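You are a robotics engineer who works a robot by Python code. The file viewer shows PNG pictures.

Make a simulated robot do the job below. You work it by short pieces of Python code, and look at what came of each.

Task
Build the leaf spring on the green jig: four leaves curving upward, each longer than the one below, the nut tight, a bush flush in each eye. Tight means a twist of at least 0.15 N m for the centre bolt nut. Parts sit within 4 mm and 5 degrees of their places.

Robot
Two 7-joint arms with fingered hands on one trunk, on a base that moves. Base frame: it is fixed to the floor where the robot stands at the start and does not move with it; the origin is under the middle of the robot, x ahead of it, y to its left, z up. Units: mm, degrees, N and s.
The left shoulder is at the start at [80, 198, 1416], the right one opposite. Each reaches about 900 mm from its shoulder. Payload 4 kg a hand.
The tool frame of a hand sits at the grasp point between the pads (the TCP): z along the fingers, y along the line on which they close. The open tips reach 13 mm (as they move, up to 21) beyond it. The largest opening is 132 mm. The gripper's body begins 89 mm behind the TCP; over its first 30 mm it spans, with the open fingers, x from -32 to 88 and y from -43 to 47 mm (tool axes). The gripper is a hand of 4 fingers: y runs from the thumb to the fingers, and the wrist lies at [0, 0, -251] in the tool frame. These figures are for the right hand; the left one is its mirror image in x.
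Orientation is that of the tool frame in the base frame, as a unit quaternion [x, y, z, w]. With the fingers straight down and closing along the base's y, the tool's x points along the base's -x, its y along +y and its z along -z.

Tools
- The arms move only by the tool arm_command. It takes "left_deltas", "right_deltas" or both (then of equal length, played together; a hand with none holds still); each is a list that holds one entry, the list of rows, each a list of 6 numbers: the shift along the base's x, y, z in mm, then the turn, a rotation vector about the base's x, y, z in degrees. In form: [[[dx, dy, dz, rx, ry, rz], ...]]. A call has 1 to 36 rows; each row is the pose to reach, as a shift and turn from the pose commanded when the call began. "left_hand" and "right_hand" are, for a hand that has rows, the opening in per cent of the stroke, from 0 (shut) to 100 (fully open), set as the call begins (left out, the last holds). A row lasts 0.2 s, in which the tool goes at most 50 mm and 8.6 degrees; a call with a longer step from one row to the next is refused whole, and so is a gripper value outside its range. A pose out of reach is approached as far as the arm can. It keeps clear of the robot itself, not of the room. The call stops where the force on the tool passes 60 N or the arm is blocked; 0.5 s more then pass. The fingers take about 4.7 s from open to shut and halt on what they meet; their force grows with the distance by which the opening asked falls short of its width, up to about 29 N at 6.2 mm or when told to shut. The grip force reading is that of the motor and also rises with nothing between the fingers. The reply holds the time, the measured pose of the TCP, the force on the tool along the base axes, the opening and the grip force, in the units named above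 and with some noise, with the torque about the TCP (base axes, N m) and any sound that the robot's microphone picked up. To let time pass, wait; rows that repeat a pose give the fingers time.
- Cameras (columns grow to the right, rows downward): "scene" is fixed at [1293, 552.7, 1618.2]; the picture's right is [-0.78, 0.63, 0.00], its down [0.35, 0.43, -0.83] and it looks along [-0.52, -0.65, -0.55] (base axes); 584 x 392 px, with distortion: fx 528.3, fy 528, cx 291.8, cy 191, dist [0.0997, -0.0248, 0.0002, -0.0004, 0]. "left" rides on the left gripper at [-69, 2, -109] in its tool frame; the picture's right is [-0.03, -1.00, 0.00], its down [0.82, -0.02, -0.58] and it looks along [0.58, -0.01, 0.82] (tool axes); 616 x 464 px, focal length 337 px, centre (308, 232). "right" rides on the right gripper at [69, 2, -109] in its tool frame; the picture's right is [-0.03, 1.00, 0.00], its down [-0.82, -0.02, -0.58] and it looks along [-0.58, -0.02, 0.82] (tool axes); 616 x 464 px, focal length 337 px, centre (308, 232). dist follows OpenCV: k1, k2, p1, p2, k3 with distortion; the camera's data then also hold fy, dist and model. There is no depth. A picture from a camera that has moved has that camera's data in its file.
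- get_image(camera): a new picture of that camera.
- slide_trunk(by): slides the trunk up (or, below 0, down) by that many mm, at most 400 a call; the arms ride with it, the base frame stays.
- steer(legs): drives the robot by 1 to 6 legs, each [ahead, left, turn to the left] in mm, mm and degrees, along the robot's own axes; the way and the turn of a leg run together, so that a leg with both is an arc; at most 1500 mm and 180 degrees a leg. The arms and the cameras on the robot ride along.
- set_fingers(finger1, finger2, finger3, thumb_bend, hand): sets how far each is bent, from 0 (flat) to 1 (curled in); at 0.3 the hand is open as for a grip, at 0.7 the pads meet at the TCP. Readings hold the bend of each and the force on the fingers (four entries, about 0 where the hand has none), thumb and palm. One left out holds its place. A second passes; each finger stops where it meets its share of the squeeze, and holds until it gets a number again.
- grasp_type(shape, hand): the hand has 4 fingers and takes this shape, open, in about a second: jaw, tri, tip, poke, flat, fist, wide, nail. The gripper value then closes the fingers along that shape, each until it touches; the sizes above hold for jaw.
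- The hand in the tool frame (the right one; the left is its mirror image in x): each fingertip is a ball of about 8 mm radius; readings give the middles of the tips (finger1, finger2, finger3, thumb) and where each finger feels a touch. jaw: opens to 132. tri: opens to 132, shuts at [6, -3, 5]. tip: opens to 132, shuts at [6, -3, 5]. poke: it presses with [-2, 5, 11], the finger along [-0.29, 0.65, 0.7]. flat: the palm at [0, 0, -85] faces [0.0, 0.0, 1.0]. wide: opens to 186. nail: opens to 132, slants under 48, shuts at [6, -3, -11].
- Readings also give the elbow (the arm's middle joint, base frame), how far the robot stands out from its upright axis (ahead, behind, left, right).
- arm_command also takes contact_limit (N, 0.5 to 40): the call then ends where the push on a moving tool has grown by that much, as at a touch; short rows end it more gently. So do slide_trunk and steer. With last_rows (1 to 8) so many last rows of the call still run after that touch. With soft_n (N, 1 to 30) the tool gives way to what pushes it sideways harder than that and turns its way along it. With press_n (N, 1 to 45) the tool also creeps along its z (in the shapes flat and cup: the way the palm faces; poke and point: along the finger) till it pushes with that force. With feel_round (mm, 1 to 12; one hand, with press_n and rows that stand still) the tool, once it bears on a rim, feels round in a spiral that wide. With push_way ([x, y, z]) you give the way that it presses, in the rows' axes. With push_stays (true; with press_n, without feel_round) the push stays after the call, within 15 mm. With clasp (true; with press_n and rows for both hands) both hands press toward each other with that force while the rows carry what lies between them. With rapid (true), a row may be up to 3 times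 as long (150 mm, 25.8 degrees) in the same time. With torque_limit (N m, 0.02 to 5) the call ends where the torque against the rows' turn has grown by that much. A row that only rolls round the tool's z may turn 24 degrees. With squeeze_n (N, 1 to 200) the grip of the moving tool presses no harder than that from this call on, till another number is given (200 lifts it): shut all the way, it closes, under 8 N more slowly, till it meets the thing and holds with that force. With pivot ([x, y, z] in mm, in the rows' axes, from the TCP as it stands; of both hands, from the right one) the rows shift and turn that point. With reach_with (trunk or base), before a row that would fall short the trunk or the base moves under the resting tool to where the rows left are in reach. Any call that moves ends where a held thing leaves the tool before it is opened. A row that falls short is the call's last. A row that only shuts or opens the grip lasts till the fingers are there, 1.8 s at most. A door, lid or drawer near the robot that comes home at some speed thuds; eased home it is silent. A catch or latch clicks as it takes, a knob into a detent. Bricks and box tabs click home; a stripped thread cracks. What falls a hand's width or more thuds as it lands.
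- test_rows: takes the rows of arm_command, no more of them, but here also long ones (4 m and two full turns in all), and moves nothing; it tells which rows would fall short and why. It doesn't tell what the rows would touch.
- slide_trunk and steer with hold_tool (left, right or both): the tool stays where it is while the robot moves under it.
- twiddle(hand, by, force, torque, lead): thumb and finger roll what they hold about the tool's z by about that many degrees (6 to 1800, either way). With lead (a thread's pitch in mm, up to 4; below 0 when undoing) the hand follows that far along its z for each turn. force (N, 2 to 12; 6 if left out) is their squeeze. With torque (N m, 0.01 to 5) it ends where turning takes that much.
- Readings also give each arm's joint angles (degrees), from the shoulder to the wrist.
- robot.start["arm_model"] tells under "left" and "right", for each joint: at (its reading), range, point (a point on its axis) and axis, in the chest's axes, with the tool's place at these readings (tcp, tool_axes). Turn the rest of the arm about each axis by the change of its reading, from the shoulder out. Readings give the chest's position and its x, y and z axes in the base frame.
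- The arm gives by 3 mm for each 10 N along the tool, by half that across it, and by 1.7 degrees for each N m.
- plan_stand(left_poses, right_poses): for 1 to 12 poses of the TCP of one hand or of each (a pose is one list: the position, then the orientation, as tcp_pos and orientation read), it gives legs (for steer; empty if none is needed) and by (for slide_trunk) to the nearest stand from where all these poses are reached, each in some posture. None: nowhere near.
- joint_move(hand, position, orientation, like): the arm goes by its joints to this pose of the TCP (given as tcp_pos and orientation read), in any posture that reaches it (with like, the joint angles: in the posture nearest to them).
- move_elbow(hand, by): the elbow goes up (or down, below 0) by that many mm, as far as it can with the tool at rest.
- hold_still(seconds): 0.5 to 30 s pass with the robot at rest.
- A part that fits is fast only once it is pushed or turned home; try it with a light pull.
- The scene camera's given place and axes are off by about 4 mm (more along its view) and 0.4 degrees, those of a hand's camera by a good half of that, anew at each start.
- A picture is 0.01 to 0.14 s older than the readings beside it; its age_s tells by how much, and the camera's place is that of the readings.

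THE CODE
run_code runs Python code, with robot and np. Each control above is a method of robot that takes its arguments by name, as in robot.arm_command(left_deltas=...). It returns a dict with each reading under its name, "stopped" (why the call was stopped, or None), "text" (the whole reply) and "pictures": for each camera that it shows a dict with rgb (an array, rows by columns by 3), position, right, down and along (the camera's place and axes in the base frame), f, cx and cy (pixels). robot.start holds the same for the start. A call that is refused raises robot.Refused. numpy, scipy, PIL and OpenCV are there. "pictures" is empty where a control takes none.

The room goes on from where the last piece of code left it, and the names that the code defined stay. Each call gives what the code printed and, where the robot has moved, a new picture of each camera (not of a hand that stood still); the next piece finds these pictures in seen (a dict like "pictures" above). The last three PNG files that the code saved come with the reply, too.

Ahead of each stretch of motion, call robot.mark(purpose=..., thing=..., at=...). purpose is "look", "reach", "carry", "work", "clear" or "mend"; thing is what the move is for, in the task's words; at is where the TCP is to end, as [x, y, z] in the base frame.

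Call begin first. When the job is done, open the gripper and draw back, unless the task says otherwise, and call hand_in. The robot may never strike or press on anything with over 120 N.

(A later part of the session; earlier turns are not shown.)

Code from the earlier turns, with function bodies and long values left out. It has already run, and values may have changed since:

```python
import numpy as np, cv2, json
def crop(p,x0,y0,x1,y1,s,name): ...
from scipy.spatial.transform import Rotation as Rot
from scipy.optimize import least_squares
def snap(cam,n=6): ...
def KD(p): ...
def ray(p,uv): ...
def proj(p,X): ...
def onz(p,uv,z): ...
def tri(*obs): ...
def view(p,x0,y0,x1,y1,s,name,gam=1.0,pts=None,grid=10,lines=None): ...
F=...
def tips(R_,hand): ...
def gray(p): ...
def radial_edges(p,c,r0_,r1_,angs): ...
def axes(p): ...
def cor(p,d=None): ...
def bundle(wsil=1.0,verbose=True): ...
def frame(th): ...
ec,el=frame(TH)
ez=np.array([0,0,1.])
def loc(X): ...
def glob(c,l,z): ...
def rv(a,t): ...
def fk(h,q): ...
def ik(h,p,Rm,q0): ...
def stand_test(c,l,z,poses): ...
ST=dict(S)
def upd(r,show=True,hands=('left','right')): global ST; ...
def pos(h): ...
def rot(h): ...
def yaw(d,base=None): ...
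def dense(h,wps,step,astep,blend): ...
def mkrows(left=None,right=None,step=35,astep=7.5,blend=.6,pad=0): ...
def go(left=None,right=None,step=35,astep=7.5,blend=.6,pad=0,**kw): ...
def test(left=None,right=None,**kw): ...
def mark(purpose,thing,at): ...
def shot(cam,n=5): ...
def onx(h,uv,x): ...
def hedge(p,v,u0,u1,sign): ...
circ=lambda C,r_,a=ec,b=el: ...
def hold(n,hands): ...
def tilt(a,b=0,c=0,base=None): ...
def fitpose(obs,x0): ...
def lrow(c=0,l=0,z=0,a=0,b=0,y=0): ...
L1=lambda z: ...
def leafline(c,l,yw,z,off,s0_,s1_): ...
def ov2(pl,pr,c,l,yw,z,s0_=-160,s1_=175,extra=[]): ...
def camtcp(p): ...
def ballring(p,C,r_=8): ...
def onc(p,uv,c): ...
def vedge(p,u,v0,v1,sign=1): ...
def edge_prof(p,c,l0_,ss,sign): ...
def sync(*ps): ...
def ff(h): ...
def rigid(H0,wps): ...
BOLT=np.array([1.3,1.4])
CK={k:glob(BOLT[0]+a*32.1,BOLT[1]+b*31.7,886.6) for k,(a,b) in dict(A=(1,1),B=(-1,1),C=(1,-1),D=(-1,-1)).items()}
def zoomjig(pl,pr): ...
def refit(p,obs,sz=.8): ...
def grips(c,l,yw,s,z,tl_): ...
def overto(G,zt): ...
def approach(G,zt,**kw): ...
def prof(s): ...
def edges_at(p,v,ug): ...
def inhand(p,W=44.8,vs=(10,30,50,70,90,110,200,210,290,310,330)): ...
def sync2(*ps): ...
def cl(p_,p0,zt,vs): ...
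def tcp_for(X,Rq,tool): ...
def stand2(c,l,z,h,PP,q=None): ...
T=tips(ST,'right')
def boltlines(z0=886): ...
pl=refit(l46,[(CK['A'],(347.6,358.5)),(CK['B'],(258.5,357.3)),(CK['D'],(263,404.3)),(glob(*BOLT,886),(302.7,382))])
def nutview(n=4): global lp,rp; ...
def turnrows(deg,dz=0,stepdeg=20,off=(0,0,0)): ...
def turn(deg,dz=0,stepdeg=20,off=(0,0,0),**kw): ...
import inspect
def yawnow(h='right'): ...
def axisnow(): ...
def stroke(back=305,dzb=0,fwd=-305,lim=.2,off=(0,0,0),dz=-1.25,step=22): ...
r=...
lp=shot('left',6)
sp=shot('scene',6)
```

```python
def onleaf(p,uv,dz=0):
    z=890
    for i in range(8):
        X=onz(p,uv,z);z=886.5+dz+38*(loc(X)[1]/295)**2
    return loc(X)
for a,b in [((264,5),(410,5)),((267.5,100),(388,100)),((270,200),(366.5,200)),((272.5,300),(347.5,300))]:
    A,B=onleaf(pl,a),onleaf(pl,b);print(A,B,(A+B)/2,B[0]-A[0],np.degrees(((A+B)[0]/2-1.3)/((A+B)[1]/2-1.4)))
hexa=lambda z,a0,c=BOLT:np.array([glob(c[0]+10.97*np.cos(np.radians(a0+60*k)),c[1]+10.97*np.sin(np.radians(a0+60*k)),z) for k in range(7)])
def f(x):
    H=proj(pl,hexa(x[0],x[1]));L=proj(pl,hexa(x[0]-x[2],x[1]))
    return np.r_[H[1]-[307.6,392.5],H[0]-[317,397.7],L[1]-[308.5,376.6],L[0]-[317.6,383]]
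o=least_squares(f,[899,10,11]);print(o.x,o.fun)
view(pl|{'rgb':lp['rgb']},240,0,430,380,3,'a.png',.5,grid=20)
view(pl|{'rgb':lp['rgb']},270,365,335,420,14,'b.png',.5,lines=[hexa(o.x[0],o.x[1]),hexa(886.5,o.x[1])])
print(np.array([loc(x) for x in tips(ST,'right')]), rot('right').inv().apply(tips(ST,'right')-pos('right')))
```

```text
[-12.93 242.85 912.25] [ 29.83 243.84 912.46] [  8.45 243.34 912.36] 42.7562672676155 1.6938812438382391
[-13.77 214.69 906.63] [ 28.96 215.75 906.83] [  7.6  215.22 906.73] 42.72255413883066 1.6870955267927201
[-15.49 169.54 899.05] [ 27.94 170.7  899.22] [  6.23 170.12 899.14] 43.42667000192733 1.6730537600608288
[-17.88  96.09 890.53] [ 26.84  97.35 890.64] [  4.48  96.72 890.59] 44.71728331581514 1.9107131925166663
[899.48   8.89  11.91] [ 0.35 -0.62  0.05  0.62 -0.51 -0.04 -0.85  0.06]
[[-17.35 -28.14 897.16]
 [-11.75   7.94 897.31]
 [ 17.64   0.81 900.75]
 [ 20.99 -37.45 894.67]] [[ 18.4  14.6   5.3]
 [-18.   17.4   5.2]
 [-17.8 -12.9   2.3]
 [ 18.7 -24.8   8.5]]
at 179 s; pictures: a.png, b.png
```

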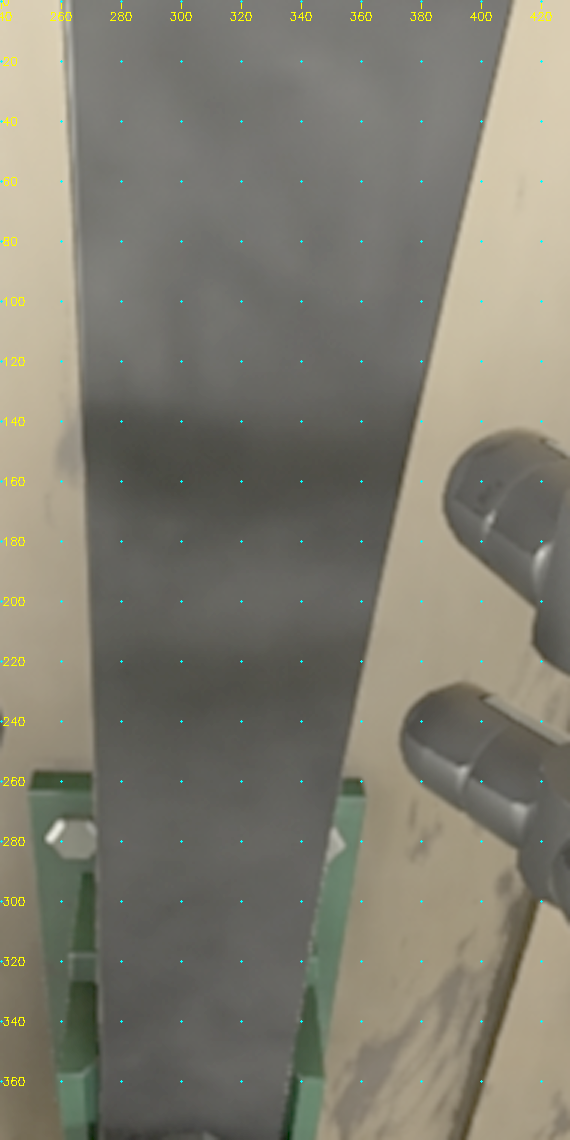

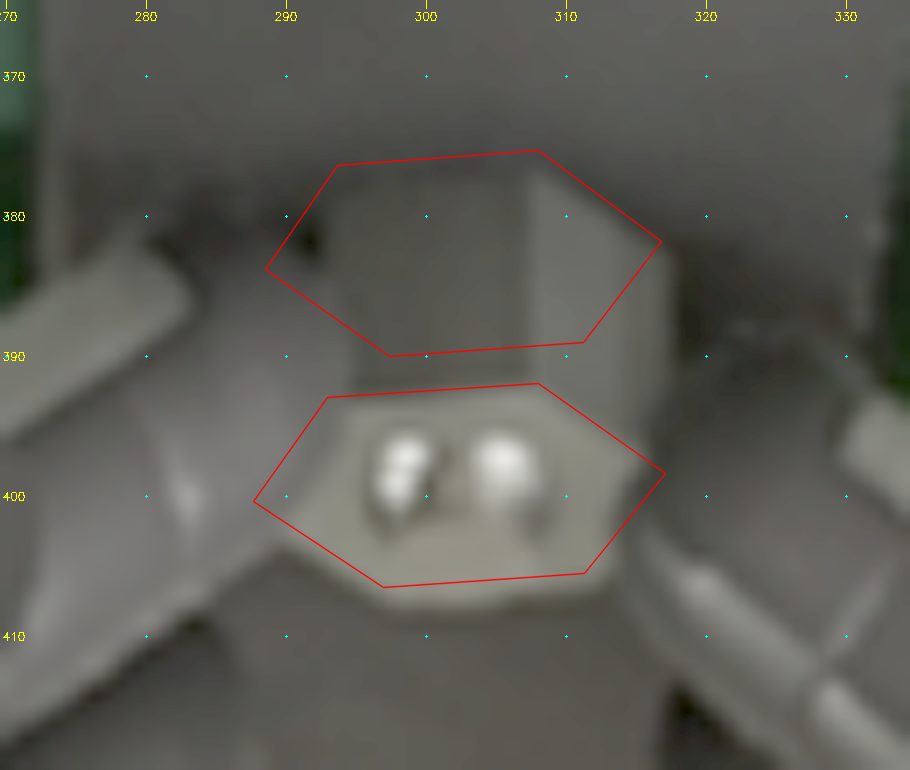

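```python
NT=np.array([-17.6,.2,4.])
G=pos('right')+rot('right').apply(NT);print(loc(G))
Rt=yaw(-13.2)*Rot.from_euler('y',4,degrees=True)
Gt=G-2.3*ec-1.4*el
Pt=tcp_for(Gt,Rt,NT);print(loc(Pt))
sync2(lp)
dl=pl['position']-cor(lp)['position'];print('left offset',np.stack([ec,el,ez])@dl)
Lt=glob(6.7,178,897.5)-dl
mark('mend','leaves',Lt)
r=go(right=[(Pt,Rt)],left=[(Lt,yaw(-1.7))],step=8,astep=1.5,contact_limit=12)
print(ST['right_touch'],ST['right_bend'])
nutview()
```

```text
[  4.88   3.61 898.82]
[ -1.17 -14.65 904.03]
sync left [  1.31 179.09 924.14] [ 0.1   0.16 -0.21]
left offset [-0.51 -0.69  0.86]
t 181.2 stopped None {'right_touch': [None, [-17.7, 9.4, 4.0], [-18.4, -9.0, 2.9], None], "left joints allow a turn about the tool's z of": [120.0, -250.0], "right joints allow a turn about the tool's z of": [200.0, -170.0], 'stops so far': 1}
  left [  8.06 177.19 898.4 ] rot [ 0.09 -0.07 -1.55] F [-0.02  0.1   0.5 ] T [ 0.02  0.   -0.01] w 56.1 g 0.1 [0.0, 0.1, 0.1, 0.1, 0.0, 0.0]
  right [ -2.92 -16.22 904.2 ] rot [ -3.94   0.77 -13.86] F [ 5.6   6.27 -1.1 ] T [ 0.01 -0.06 -0.1 ] w 15.3 g 9.8 [0.0, 8.8, 11.4, 0.0, 0.0, 0.0]
[None, [-17.7, 9.4, 4.0], [-18.4, -9.0, 2.9], None] [0.66, 0.66, 0.67, 0.66]
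sync right [ -2.36 -15.63 903.71] [ -3.86   0.85 -13.87]
at 181 s; pictures: scene, right, left, b.png, a.png
```

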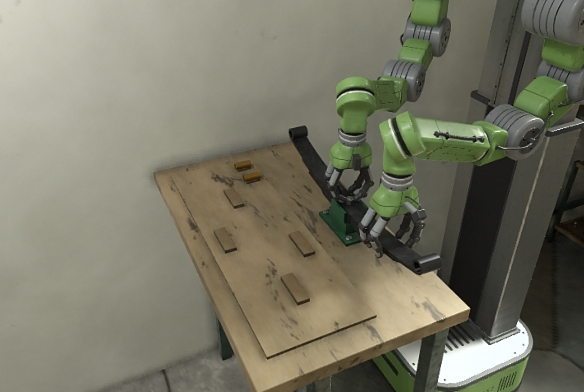

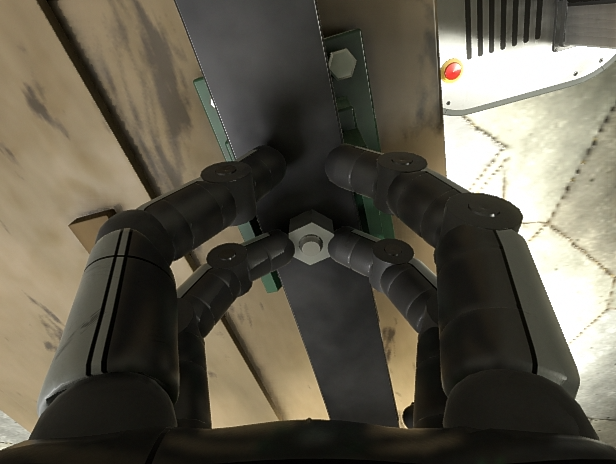

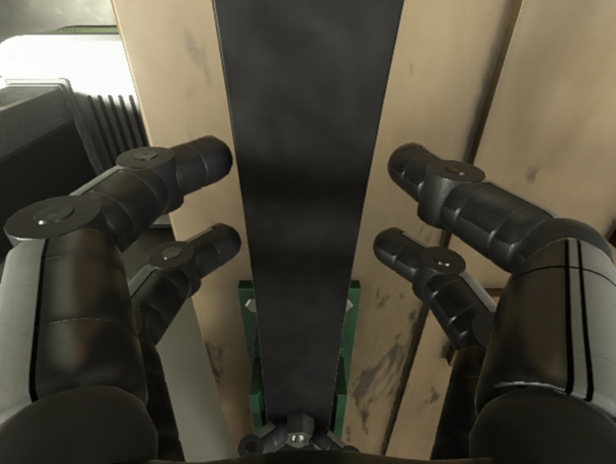

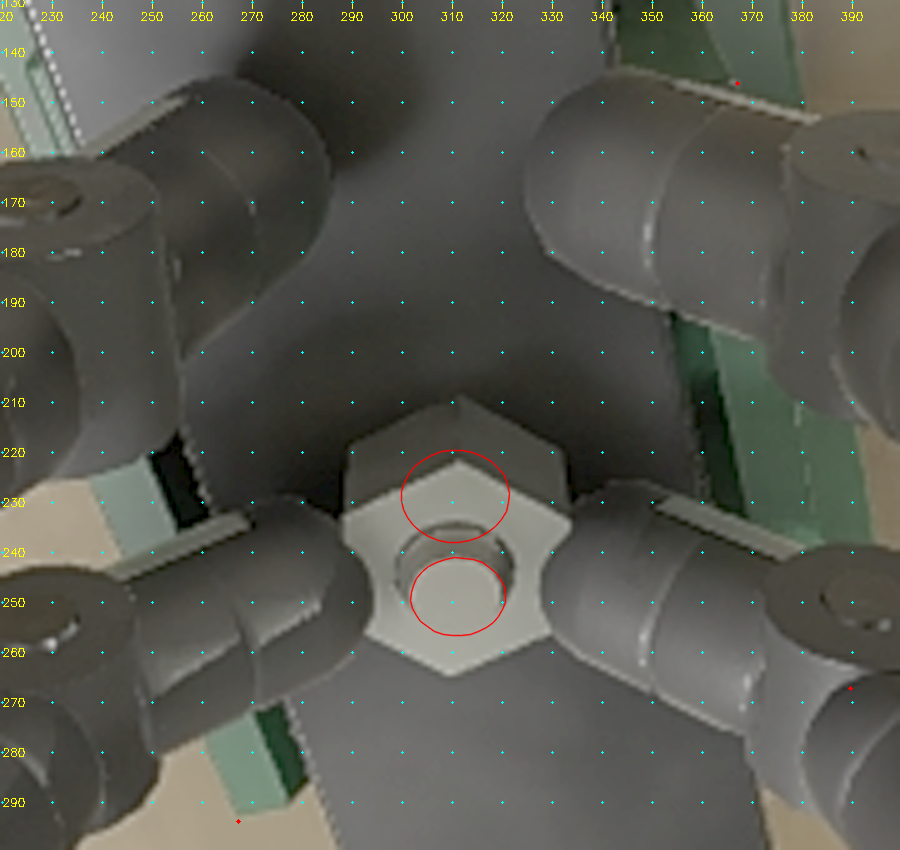

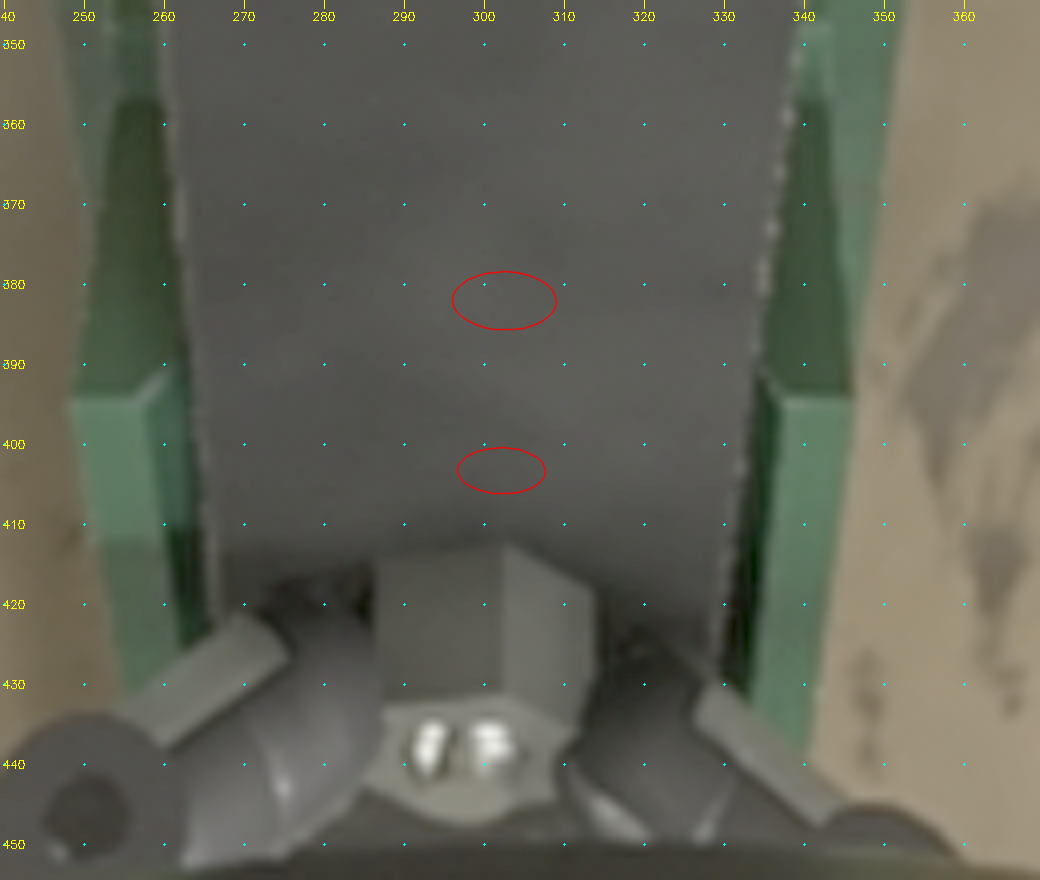

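```python
mark('mend','leaves',glob(1.3,178,898))
upd(robot.arm_command(left_deltas=[[lrow(c=-1.6)]*4],left_hand=25,squeeze_n=10),hands=['left'])
print(ST['left_touch'])
upd(robot.arm_command(left_deltas=[[lrow(c=-5.3*f,y=1.6*f) for f in (.2,.5,.8,1,1)]],contact_limit=10),hands=['left','right'])
print(ST['left_touch'])
lp=shot('left',6);sync2(lp)
view(cor(lp),0,0,616,464,2,'a.png',.55,grid=50)
view(cor(lp),230,360,380,464,7,'b.png',.55,pts=list(CK.values()),lines=boltlines())
```

```text
t 182.4 stopped None {'left_mean force': [-1.03, 0.2, 0.12], 'left_touch': [[-18.6, 22.7, 3.4], [18.6, 22.7, 4.9], [18.3, -22.0, 4.4], [-18.3, -21.7, 4.0]], 'right_mean force': [5.58, 3.86, -1.22], 'right_touch': [None, [-17.9, 10.1, 4.0], [-19.3, -9.4, 2.5], None], "left joints allow a turn about the tool's z of": [120.0, -250.0], 'stops so far': 1}
  left [  5.85 177.39 897.3 ] rot [ 0.09 -0.07 -1.55] F [-0.26  0.66 -0.4 ] T [-0.01  0.03  0.03] w 43.4 g 9.8 [7.4, 7.4, 8.0, 0.0, 6.8, 0.2]
[[-18.6, 22.7, 3.4], [18.6, 22.7, 4.9], [18.3, -22.0, 4.4], [-18.3, -21.7, 4.0]]
t 183.6 stopped None {'left_touch': [[-18.3, 22.1, 3.7], [18.6, 22.4, 4.8], [17.8, -23.0, 3.9], [-18.1, -23.1, 3.5]], 'right_touch': [None, [-18.1, 9.9, 3.7], [-19.2, -8.9, 3.2], None], "left joints allow a turn about the tool's z of": [120.0, -250.0], 'stops so far': 1}
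  left [  2.55 177.42 898.4 ] rot [ 0.02 -0.16 -0.09] F [3.24 1.08 0.  ] T [-0.01  0.01 -0.03] w 43.3 g 10.8 [7.0, 7.0, 8.6, 0.0, 8.3, 0.0]
  right [ -2.75 -16.07 904.  ] rot [ -3.93   0.76 -14.02] F [2.43 4.48 0.2 ] T [ 0.   -0.05 -0.06] w 15.3 g 10.3 [0.1, 9.5, 11.3, 0.0, 0.1, 0.0]
[[-18.3, 22.1, 3.7], [18.6, 22.4, 4.8], [17.8, -23.0, 3.9], [-18.1, -23.1, 3.5]]
sync left [  2.18 177.82 898.3 ] [ 0.   -0.02 -0.2 ]
at 184 s; pictures: scene, left, a.png, b.png
```

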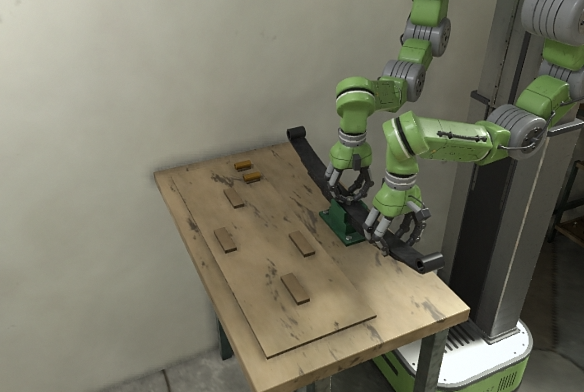

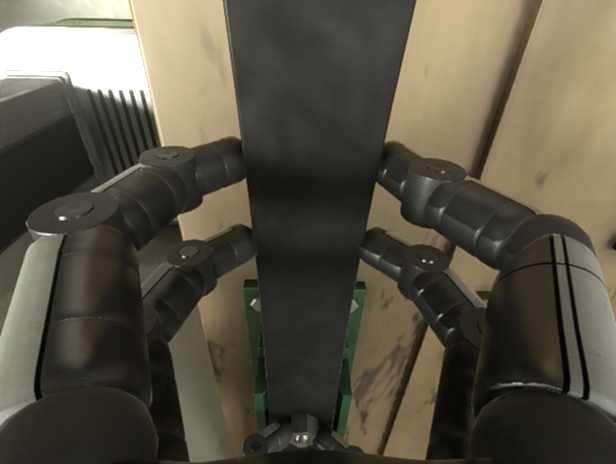

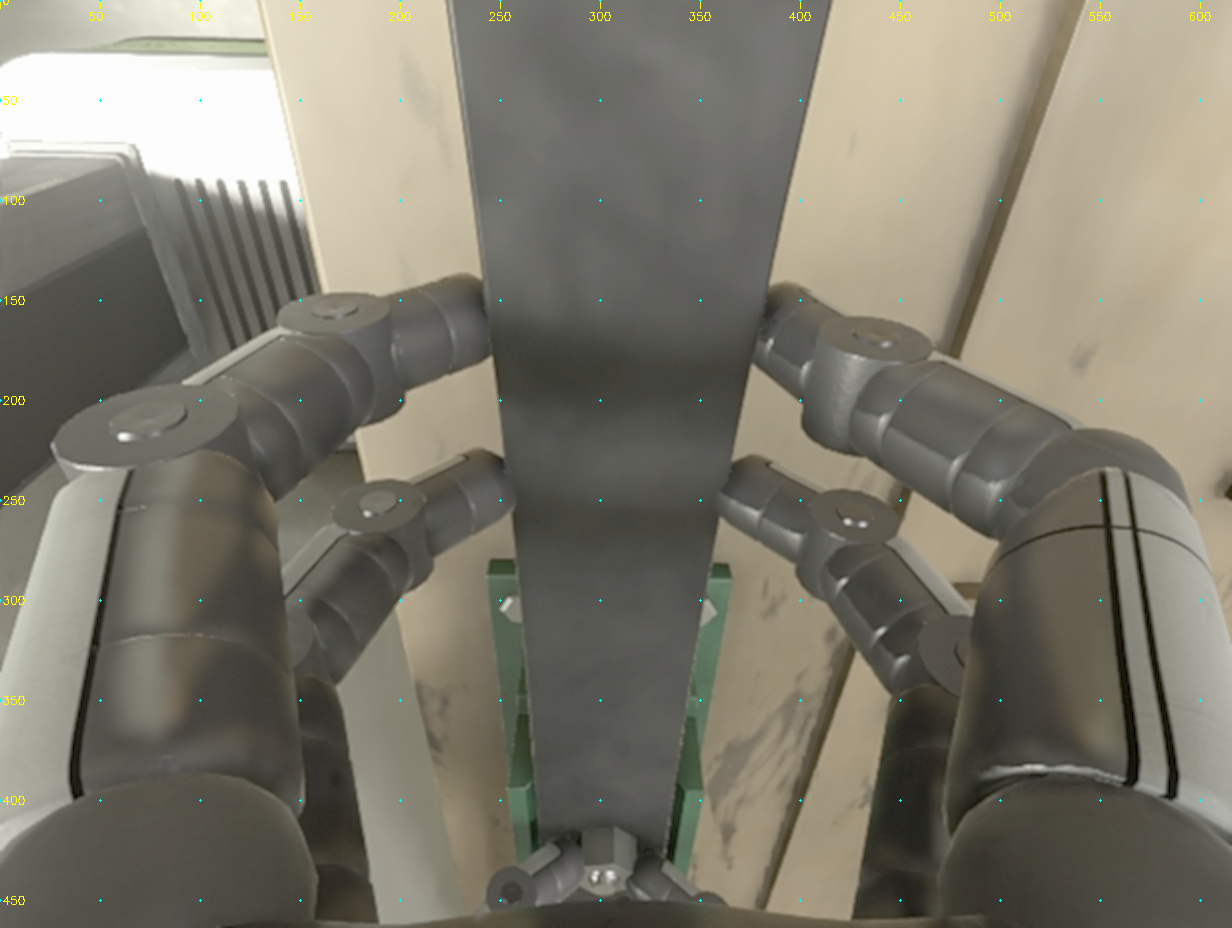

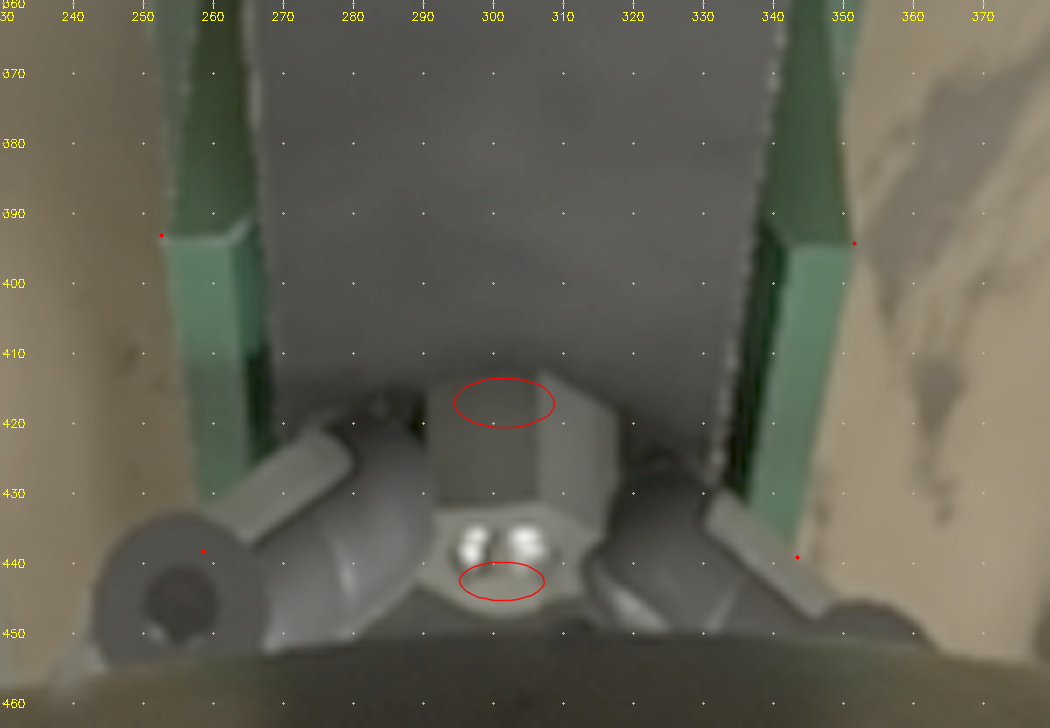

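```python
pl=cor(lp)
def nutview(n=4):
    global lp,rp
    rp=shot('right',n);lp=shot('left',n);sync2(rp)
    view(cor(rp),220,130,400,300,5,'b.png',.55,lines=boltlines(),pts=list(CK.values()))
    view(pl|{'rgb':lp['rgb']},240,380,370,460,8,'a.png',.55,lines=boltlines())
mark('work','centre bolt nut',glob(5,17.5,903))
r=turn(-182,-.75,18,off=(.6,.9,0),rapid=True,torque_limit=.2)
print(yawnow(),axisnow(),r['right_touch'])
nutview()
```

```text
t 186.5 stopped None {'left_touch': [[-19.0, 21.8, 3.8], [17.9, 21.6, 4.9], [19.2, -23.1, 4.0], [-18.0, -22.5, 4.0]], 'right_touch': [None, [-18.3, 9.7, 3.5], [-19.1, -9.1, 2.2], None], "right joints allow a turn about the tool's z of": [10.0, -360.0], 'stops so far': 1}
  right [  5.25  16.36 903.7 ] rot [ -0.74  -5.75 164.03] F [-3.58 -3.53  0.4 ] T [-0.01  0.01 -0.03] w 15.3 g 11.4 [0.1, 9.7, 11.7, 0.0, 0.0, 0.0]
164.12606901352467 [  0.71  -0.31 898.48] [None, [-18.3, 9.7, 3.5], [-19.1, -9.1, 2.2], None]
sync right [  5.14  16.65 903.4 ] [ -0.75  -5.82 164.04]
at 186 s; pictures: scene, right, b.png, a.png
```

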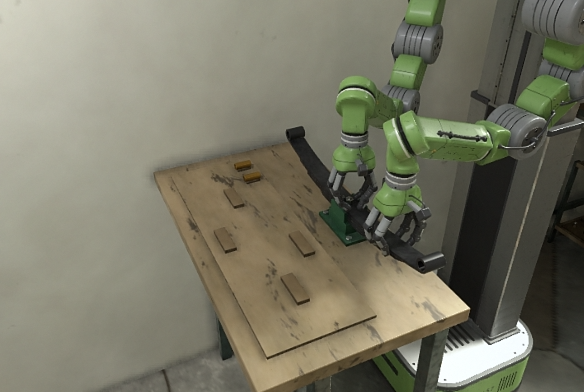

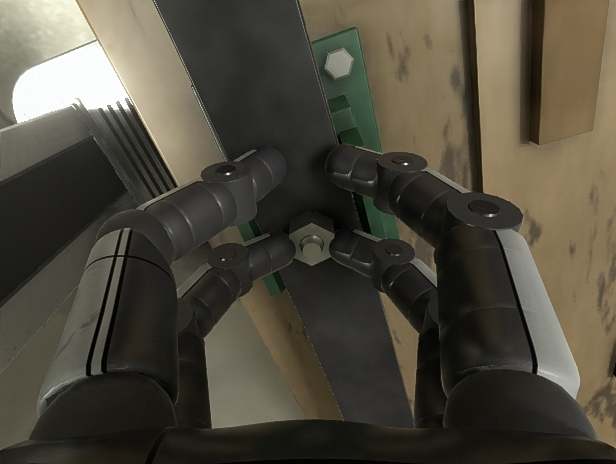

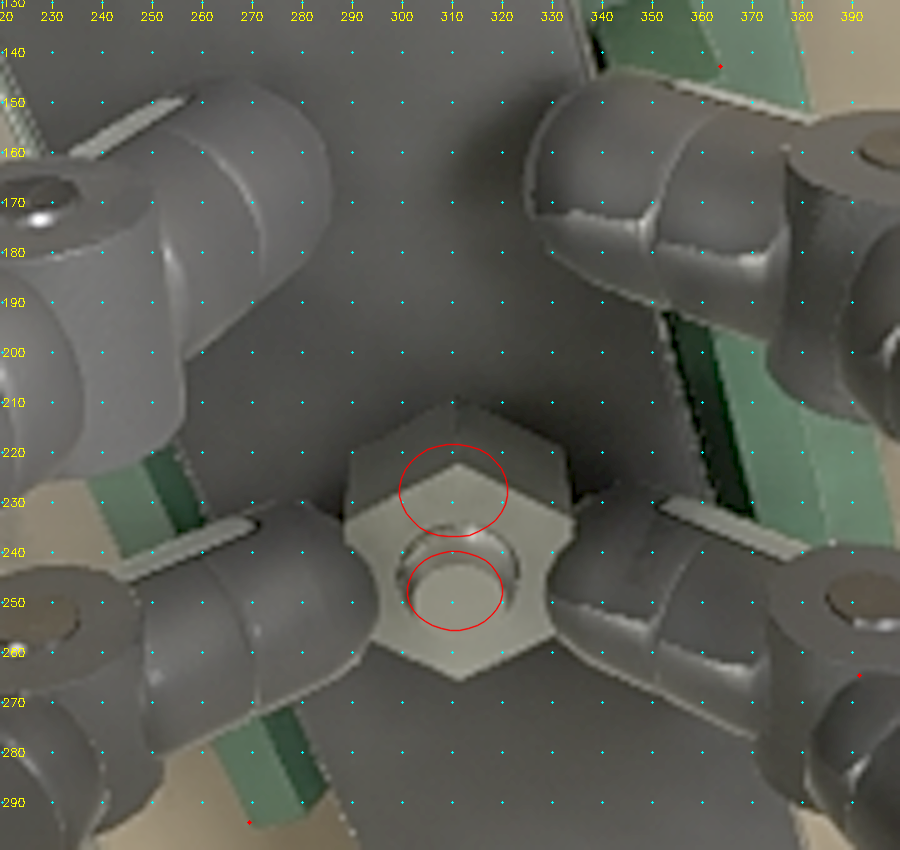

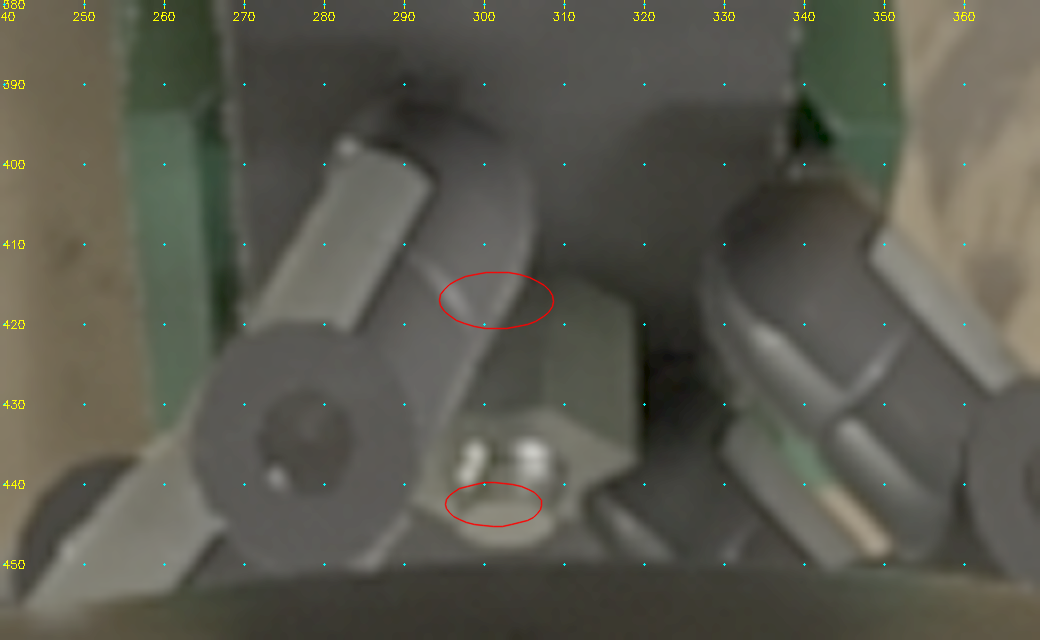

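```python
def backrows(deg,dz,lift=.9,off=(0,0)):
    n=int(np.ceil(abs(deg)/24))+1;w=np.r_[.5,np.ones(n-2),.5];f=np.cumsum(w)/w.sum()
    z=np.interp(f,[0,.1,.85,1],[0,lift,lift,dz])
    return [lrow(off[0]*x,off[1]*x,zz,y=deg*x) for x,zz in zip(f,z)]
def regrip(deg,dz,sq,off=(0,0)):
    upd(robot.set_fingers(hand='right',finger2=.612,finger3=.612,finger1=.675,thumb_bend=.675),show=False)
    r=upd(robot.arm_command(right_deltas=[backrows(deg,dz,off=off)],pivot=[float(x) for x in rot('right').apply(NT)],rapid=True,squeeze_n=sq),hands=['right'])
    assert not r['stopped']
    r=upd(robot.set_fingers(hand='right',finger2=.85,finger3=.85),hands=['right'])
    t=r['right_touch']
    assert t[1] and t[2] and abs(t[1][1]-t[2][1]-19)<2.2 and not t[0] and not t[3], t
mark('work','centre bolt nut',glob(5,17.5,901.5))
regrip(301.5,-1.2,60,off=(.2,.3))
print(axisnow())
r=turn(-304,-1.0,14,rapid=True,torque_limit=.2)
print(yawnow(),axisnow(),r['right_touch'])
nutview()
```

```text
t 191.1 stopped None {'left_touch': [[-17.8, 22.2, 4.2], [17.8, 21.9, 4.8], [18.3, -23.4, 3.9], [-18.4, -23.4, 3.7]], 'right_touch': [None, [-23.1, 21.7, 14.4], [-23.6, -21.8, 13.5], None], "right joints allow a turn about the tool's z of": [310.0, -60.0], 'stops so far': 1}
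  right [ 17.92   6.33 903.3 ] rot [ -2.93  -3.28 106.57] F [-1.67  0.12  5.5 ] T [0.   0.12 0.  ] w 11.4 g 2.7 [0.0, 0.9, 4.0, 0.0, 0.0, 0.1]
t 192.1 stopped None {'left_mean force': [0.85, 2.99, 0.04], 'left_touch': [[-17.5, 21.1, 3.9], [18.2, 21.9, 4.8], [18.3, -22.6, 4.2], [-18.1, -23.2, 3.2]], 'right_mean force': [-0.23, 0.21, 3.55], 'right_touch': [None, [-16.8, 9.2, 4.3], [-20.5, -11.3, 7.0], None], 'stops so far': 1}
  right [ 19.45   5.97 901.9 ] rot [ -2.9   -3.46 106.34] F [ 0.05 -0.19  2.  ] T [0.04 0.06 0.  ] w 11.6 g 11.0 [0.0, 9.9, 12.1, 0.1, 0.1, 0.0]
[  2.92   0.88 896.72]
t 199.5 stopped None {'left_touch': [[-17.8, 21.6, 4.2], [18.1, 21.8, 5.3], [18.0, -23.4, 4.5], [-18.8, -22.8, 4.2]], 'right_touch': [None, [-18.8, 10.3, 2.9], [-17.7, -10.5, 4.6], None], "right joints allow a turn about the tool's z of": [10.0, -360.0], 'stops so far': 1}
  right [  7.33  15.83 902.4 ] rot [ -0.99  -5.49 162.04] F [-0.25 -5.41  1.2 ] T [-0.1   0.02  0.16] w 11.6 g 12.0 [0.1, 11.4, 13.1, 0.0, 0.2, 0.0]
162.124738176812 [  2.22  -0.69 897.21] [None, [-18.8, 10.3, 2.9], [-17.7, -10.5, 4.6], None]
sync right [  6.78  15.89 902.09] [ -1.12  -5.3  161.99]
at 199 s; pictures: scene, right, b.png, a.png
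```

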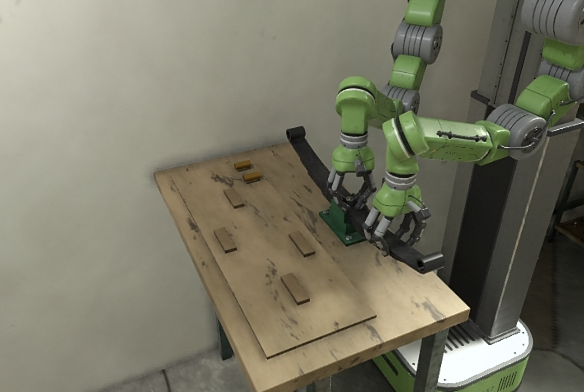

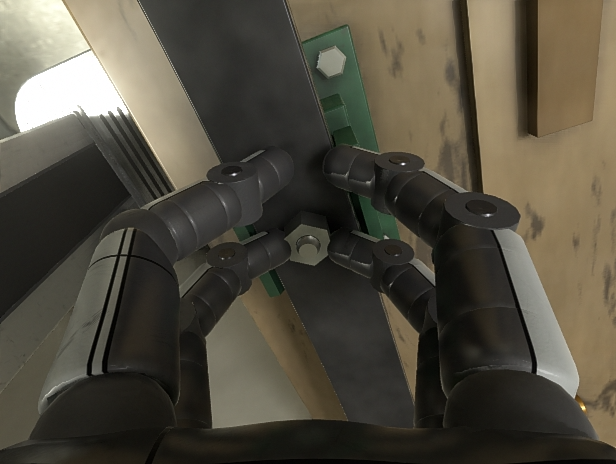

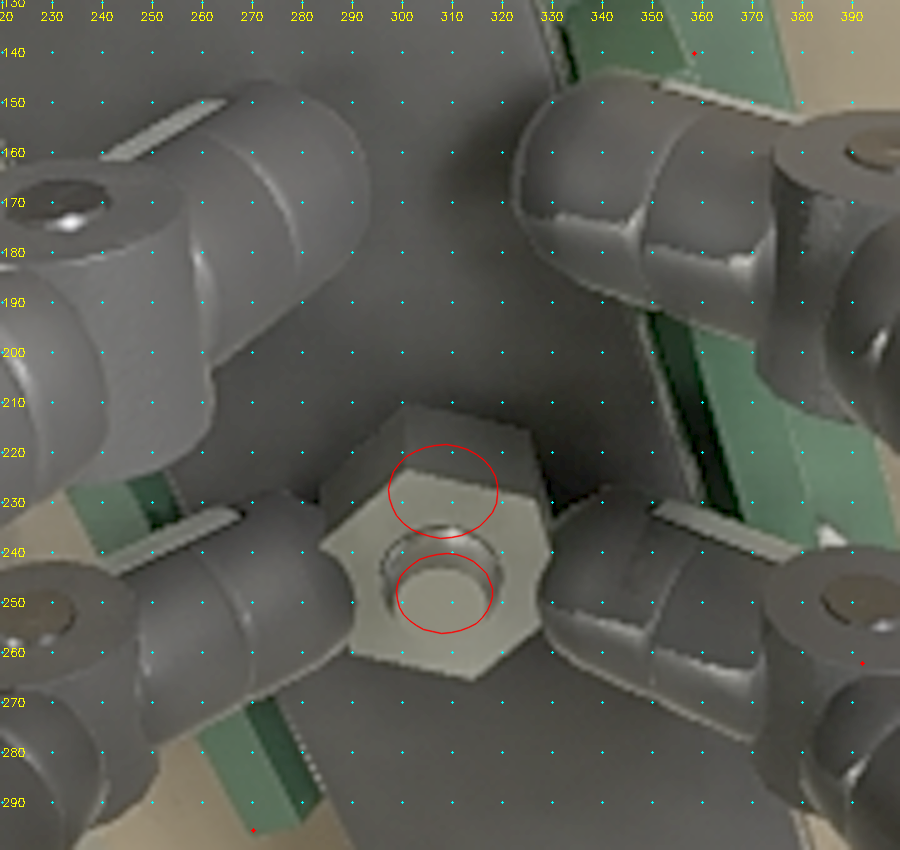

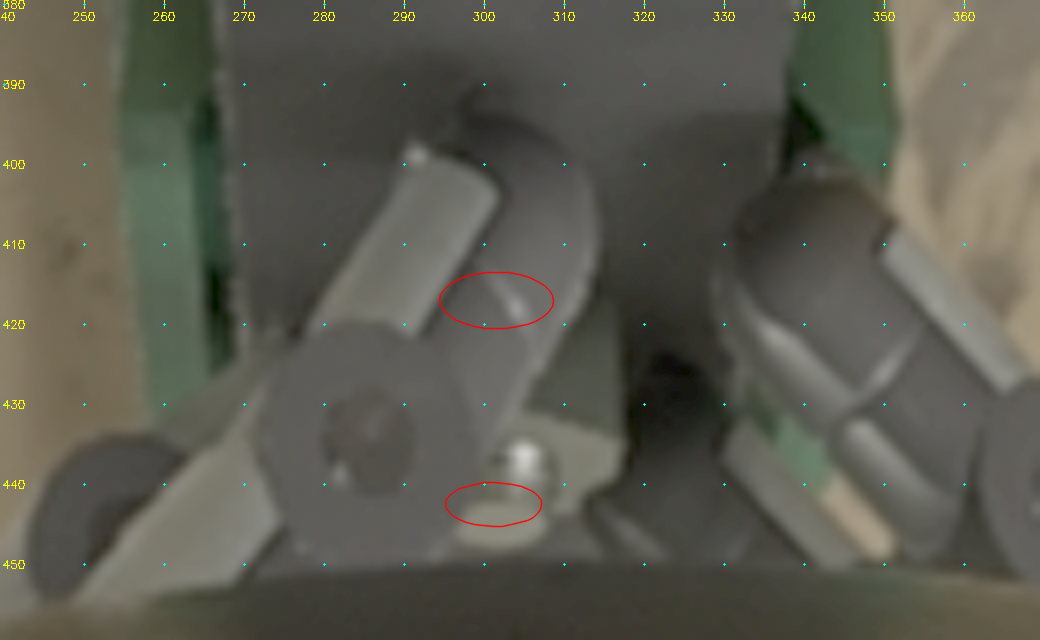

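```python
def wrench(h='right',n=20):
    F=[];T=[];P=[];FF=[]
    for i in range(n):
        r=robot.get_image(camera=h);F.append(r[h+'_ft_force']);T.append(r[h+'_wrist_torque']);P.append(r[h+'_tcp_pos']);FF.append(r[h+'_finger forces'])
    F,T,P=np.array(F),np.array(T),np.array(P);B=np.stack([ec,el,ez])
    print('F',B@F.mean(0),F.std(0),'T',B@T.mean(0),T.std(0),'P',loc(P.mean(0)),P.std(0),np.mean(FF,0),r['time'])
    return F.mean(0),T.mean(0)
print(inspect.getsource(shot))
F,T=wrench()
print('about nut',(T+np.cross(-rot('right').apply(NT)/1000,F))[2])
print(ST['right_bend'],rot('right').inv().apply(tips(ST,'right')-pos('right')))
print(ST['text'])
```

```text
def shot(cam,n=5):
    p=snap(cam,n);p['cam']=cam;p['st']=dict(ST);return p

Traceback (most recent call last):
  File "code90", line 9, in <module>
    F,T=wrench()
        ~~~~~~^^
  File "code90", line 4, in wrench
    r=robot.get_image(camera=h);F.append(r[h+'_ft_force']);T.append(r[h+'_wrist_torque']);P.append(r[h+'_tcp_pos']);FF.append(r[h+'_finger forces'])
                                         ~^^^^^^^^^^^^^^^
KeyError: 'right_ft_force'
at 199 s; pictures: none, as the robot has not moved
```

```python
print(robot.get_image(camera='right').keys())
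r=upd(robot.hold_still(seconds=.5),hands=['right'])
print(r['text'])
F=np.array(r['right_mean force']);T=np.array(r['right_wrist_torque'])
print('about nut',(T+np.cross(-rot('right').apply(NT)/1000,F))[2])
print(rot('right').inv().apply(tips(ST,'right')-pos('right')))
```

```text
dict_keys(['stopped', 'text', 'taken', 'pictures'])
t 200.0 stopped None {'left_mean force': [1.98, 3.85, -0.09], 'left_touch': [[-18.3, 22.1, 4.1], [18.5, 21.5, 5.5], [17.8, -23.3, 4.5], [-18.7, -22.8, 3.7]], 'right_mean force': [-1.04, -5.73, 3.5], 'right_touch': [None, [-18.9, 9.8, 3.0], [-19.0, -11.4, 6.3], None], 'stops so far': 1}
  right [  7.33  15.83 902.2 ] rot [ -1.15  -5.15 161.79] F [-0.57 -5.79  3.7 ] T [-0.11  0.08  0.18] w 11.6 g 12.7 [0.1, 11.5, 14.5, 0.0, 0.1, 0.0]
time: 200.0
left_tcp_pos: [586.0, -7.3, 898.9]
left_orientation: [-0.62, 0.785, 0.001, 0.001]
left_ft_force: [2.0, 3.5, 0.1]
left_mean force: [1.98, 3.85, -0.09]
left_wrist_torque: [0.02, -0.03, 0.04]
left_width: 43.1
left_finger_force: 10.4
left_shape: jaw
left_bend: [0.58, 0.58, 0.58, 0.57]
left_finger forces: [7.7, 7.4, 9.1, 0.0, 7.1, 0.0]
left_fingertips: [[-17.7, 28.3, 4.8], [18.3, 27.7, 5.3], [17.6, -27.5, 3.9], [-19.4, -28.0, 4.5]]
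left_touch: [[-18.3, 22.1, 4.1], [18.5, 21.5, 5.5], [17.8, -23.3, 4.5], [-18.7, -22.8, 3.7]]
left_joint angles: [3.7, -31.2, 73.3, 67.8, 124.7, 141.7, -59.3]
left_elbow: [287.8, 43.3, 1080.1]
right_tcp_pos: [555.8, -165.3, 902.2]
right_orientation: [0.872, 0.488, 0.029, -0.014]
right_ft_force: [-1.9, -5.5, 3.7]
right_mean force: [-1.04, -5.73, 3.5]
right_wrist_torque: [-0.09, 0.1, 0.18]
right_width: 11.6
right_finger_force: 12.7
right_shape: fingers
right_bend: [0.67, 0.67, 0.66, 0.67]
right_finger forces: [0.1, 11.5, 14.5, 0.0, 0.1, 0.0]
right_fingertips: [[18.5, 12.9, 4.5], [-18.2, 15.9, 2.9], [-18.5, -15.0, 3.5], [17.9, -12.9, 5.0]]
right_touch: [-, [-18.9, 9.8, 3.0], [-19.0, -11.4, 6.3], -]
right_joint angles: [-34.6, 14.3, 11.4, 95.7, 107.3, 164.7, 159.1]
right_elbow: [283.8, -281.0, 1025.8]
trunk travel left (down, up): [-734.0, 106.0]
robot x, y, heading: [117.4, -126.7, -13.1]
stands out: [500.0, 275.0, 316.0, 292.0]
chest position: [116.7, -122.2, 1325.2]
chest axes: [[0.9739, -0.2272, -0.0018], [0.2272, 0.9739, -0.0005], [0.0019, 0.0, 1.0]]
stops so far: 1
about nut 0.14465769956331004
[[ 18.5  12.9   4.5]
 [-18.2  15.9   2.9]
 [-18.5 -15.    3.5]
 [ 17.9 -12.9   5. ]]
at 200 s; pictures: scene
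```

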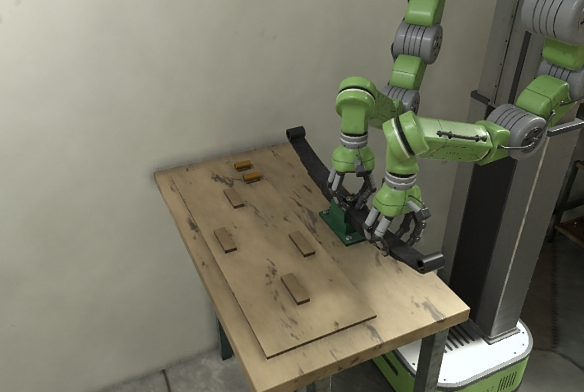

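```python
for k in ('r30','r37','r39','r42','r43','r44','r45','ra','rb'):
    s=globals()[k]['st'];print(k,s['right_shape'],s['right_width'],s['right_fingertips'],s['right_bend'],s['right_finger forces'],s['right_finger_force'])
```

```text
r30 jaw 55.7 [[18.2, 34.4, 5.1], [-18.3, 35.8, 5.2], [-16.9, -36.0, 4.9], [19.0, -34.9, 5.5]] [0.53, 0.53, 0.53, 0.53] [0.0, 0.0, 0.1, 0.0, 0.0, 0.1] 0.0
r37 jaw 40.0 [[18.0, 27.2, 4.8], [-18.3, 27.9, 5.2], [-17.3, -28.2, 4.8], [18.7, -27.8, 5.3]] [0.59, 0.59, 0.58, 0.58] [18.1, 16.9, 16.9, 0.1, 17.7, 0.0] 19.9
r39 tip 30.5 [[17.6, 22.9, 5.5], [-18.2, 22.8, 4.9], [-18.2, -22.8, 5.0], [18.4, -22.8, 5.3]] [0.61, 0.61, 0.61, 0.61] [0.0, 0.0, 0.0, 0.0, 0.0, 0.0] 0.1
r42 tip 30.5 [[17.6, 22.9, 5.5], [-18.2, 22.8, 4.9], [-18.2, -22.8, 5.0], [18.4, -22.8, 5.3]] [0.61, 0.61, 0.61, 0.61] [0.0, 0.0, 0.0, 0.1, 0.0, 0.1] 0.0
r43 tip 13.3 [[18.4, 14.6, 5.3], [-18.3, 16.2, 5.7], [-17.3, -15.4, 6.2], [19.1, -15.2, 4.9]] [0.66, 0.65, 0.65, 0.66] [0.0, 1.7, 2.3, 0.1, 0.0, 0.0] 0.0
r44 fingers 13.9 [[18.4, 14.6, 5.3], [-18.3, 16.2, 5.7], [-17.3, -15.4, 6.2], [19.1, -15.2, 4.9]] [0.66, 0.65, 0.65, 0.66] [0.1, 2.8, 3.5, 0.1, 0.1, 0.1] 2.6
r45 fingers 13.9 [[18.4, 14.6, 5.3], [-18.3, 16.2, 5.7], [-17.3, -15.4, 6.2], [19.1, -15.2, 4.9]] [0.66, 0.65, 0.65, 0.66] [0.0, 2.7, 2.6, 0.0, 0.0, 0.0] 3.2
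ra fingers 14.0 [[18.4, 14.6, 5.3], [-18.2, 16.0, 5.1], [-18.6, -15.8, 5.7], [19.1, -15.2, 4.9]] [0.66, 0.66, 0.66, 0.66] [0.0, 6.3, 4.7, 0.0, 0.0, 0.0] 5.7
rb fingers 14.0 [[18.4, 14.6, 5.3], [-18.4, 23.1, 4.8], [-18.3, -24.0, 4.9], [19.1, -15.2, 4.9]] [0.66, 0.61, 0.61, 0.66] [0.0, 0.0, 0.0, 0.0, 0.1, 0.1] 0.0
at 200 s; pictures: none, as the robot has not moved
```

```python
mark('work','centre bolt nut',glob(-14,-8,902.5))
Rend=Rot.from_euler('z',140,degrees=True)*rot('right');sh=Rend.apply([-1.3,-.6,0]);sh[2]=0
ang=[6,14,20,32,54,76,98,120,134,140];zz=[.5,1.5,2.3,2.3,2.3,2.3,2.3,2.3,2,1.5]
rows=[[round(float(v),3) for v in np.r_[sh*a/140+[0,0,z],0,0,a]] for a,z in zip(ang,zz)]
r=upd(robot.arm_command(right_deltas=[rows],pivot=[float(x) for x in rot('right').apply([-19.5,-.5,4])],rapid=True,right_hand=23),hands=['right'])
print(r['right_fingertips'],yawnow())
NT=np.array([-18.2,.1,4.]);print(axisnow())
nutview()
```

```text
t 202.3 stopped None {'left_touch': [[-17.9, 22.3, 3.6], [17.9, 21.9, 5.4], [17.5, -23.5, 3.7], [-18.0, -22.8, 4.3]], 'right_touch': [None, None, [-22.8, -22.4, 13.7], None], "right joints allow a turn about the tool's z of": [150.0, -220.0], 'stops so far': 1}
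  right [-15.87  -9.74 904.3 ] rot [ -3.6    2.39 -57.69] F [ 0.47 -1.12  2.7 ] T [-0.05 -0.05 -0.01] w 30.8 g 0.2 [0.1, 0.0, 2.2, 0.0, 0.0, 0.0]
[[17.6, 22.7, 5.0], [-17.7, 23.1, 5.8], [-18.0, -23.1, 4.7], [18.5, -23.5, 4.4]] -57.70086330401762
[ -0.84  -0.09 899.  ]
sync right [-15.46  -9.77 903.7 ] [ -3.63   2.36 -57.63]
at 202 s; pictures: scene, right, b.png, a.png
```

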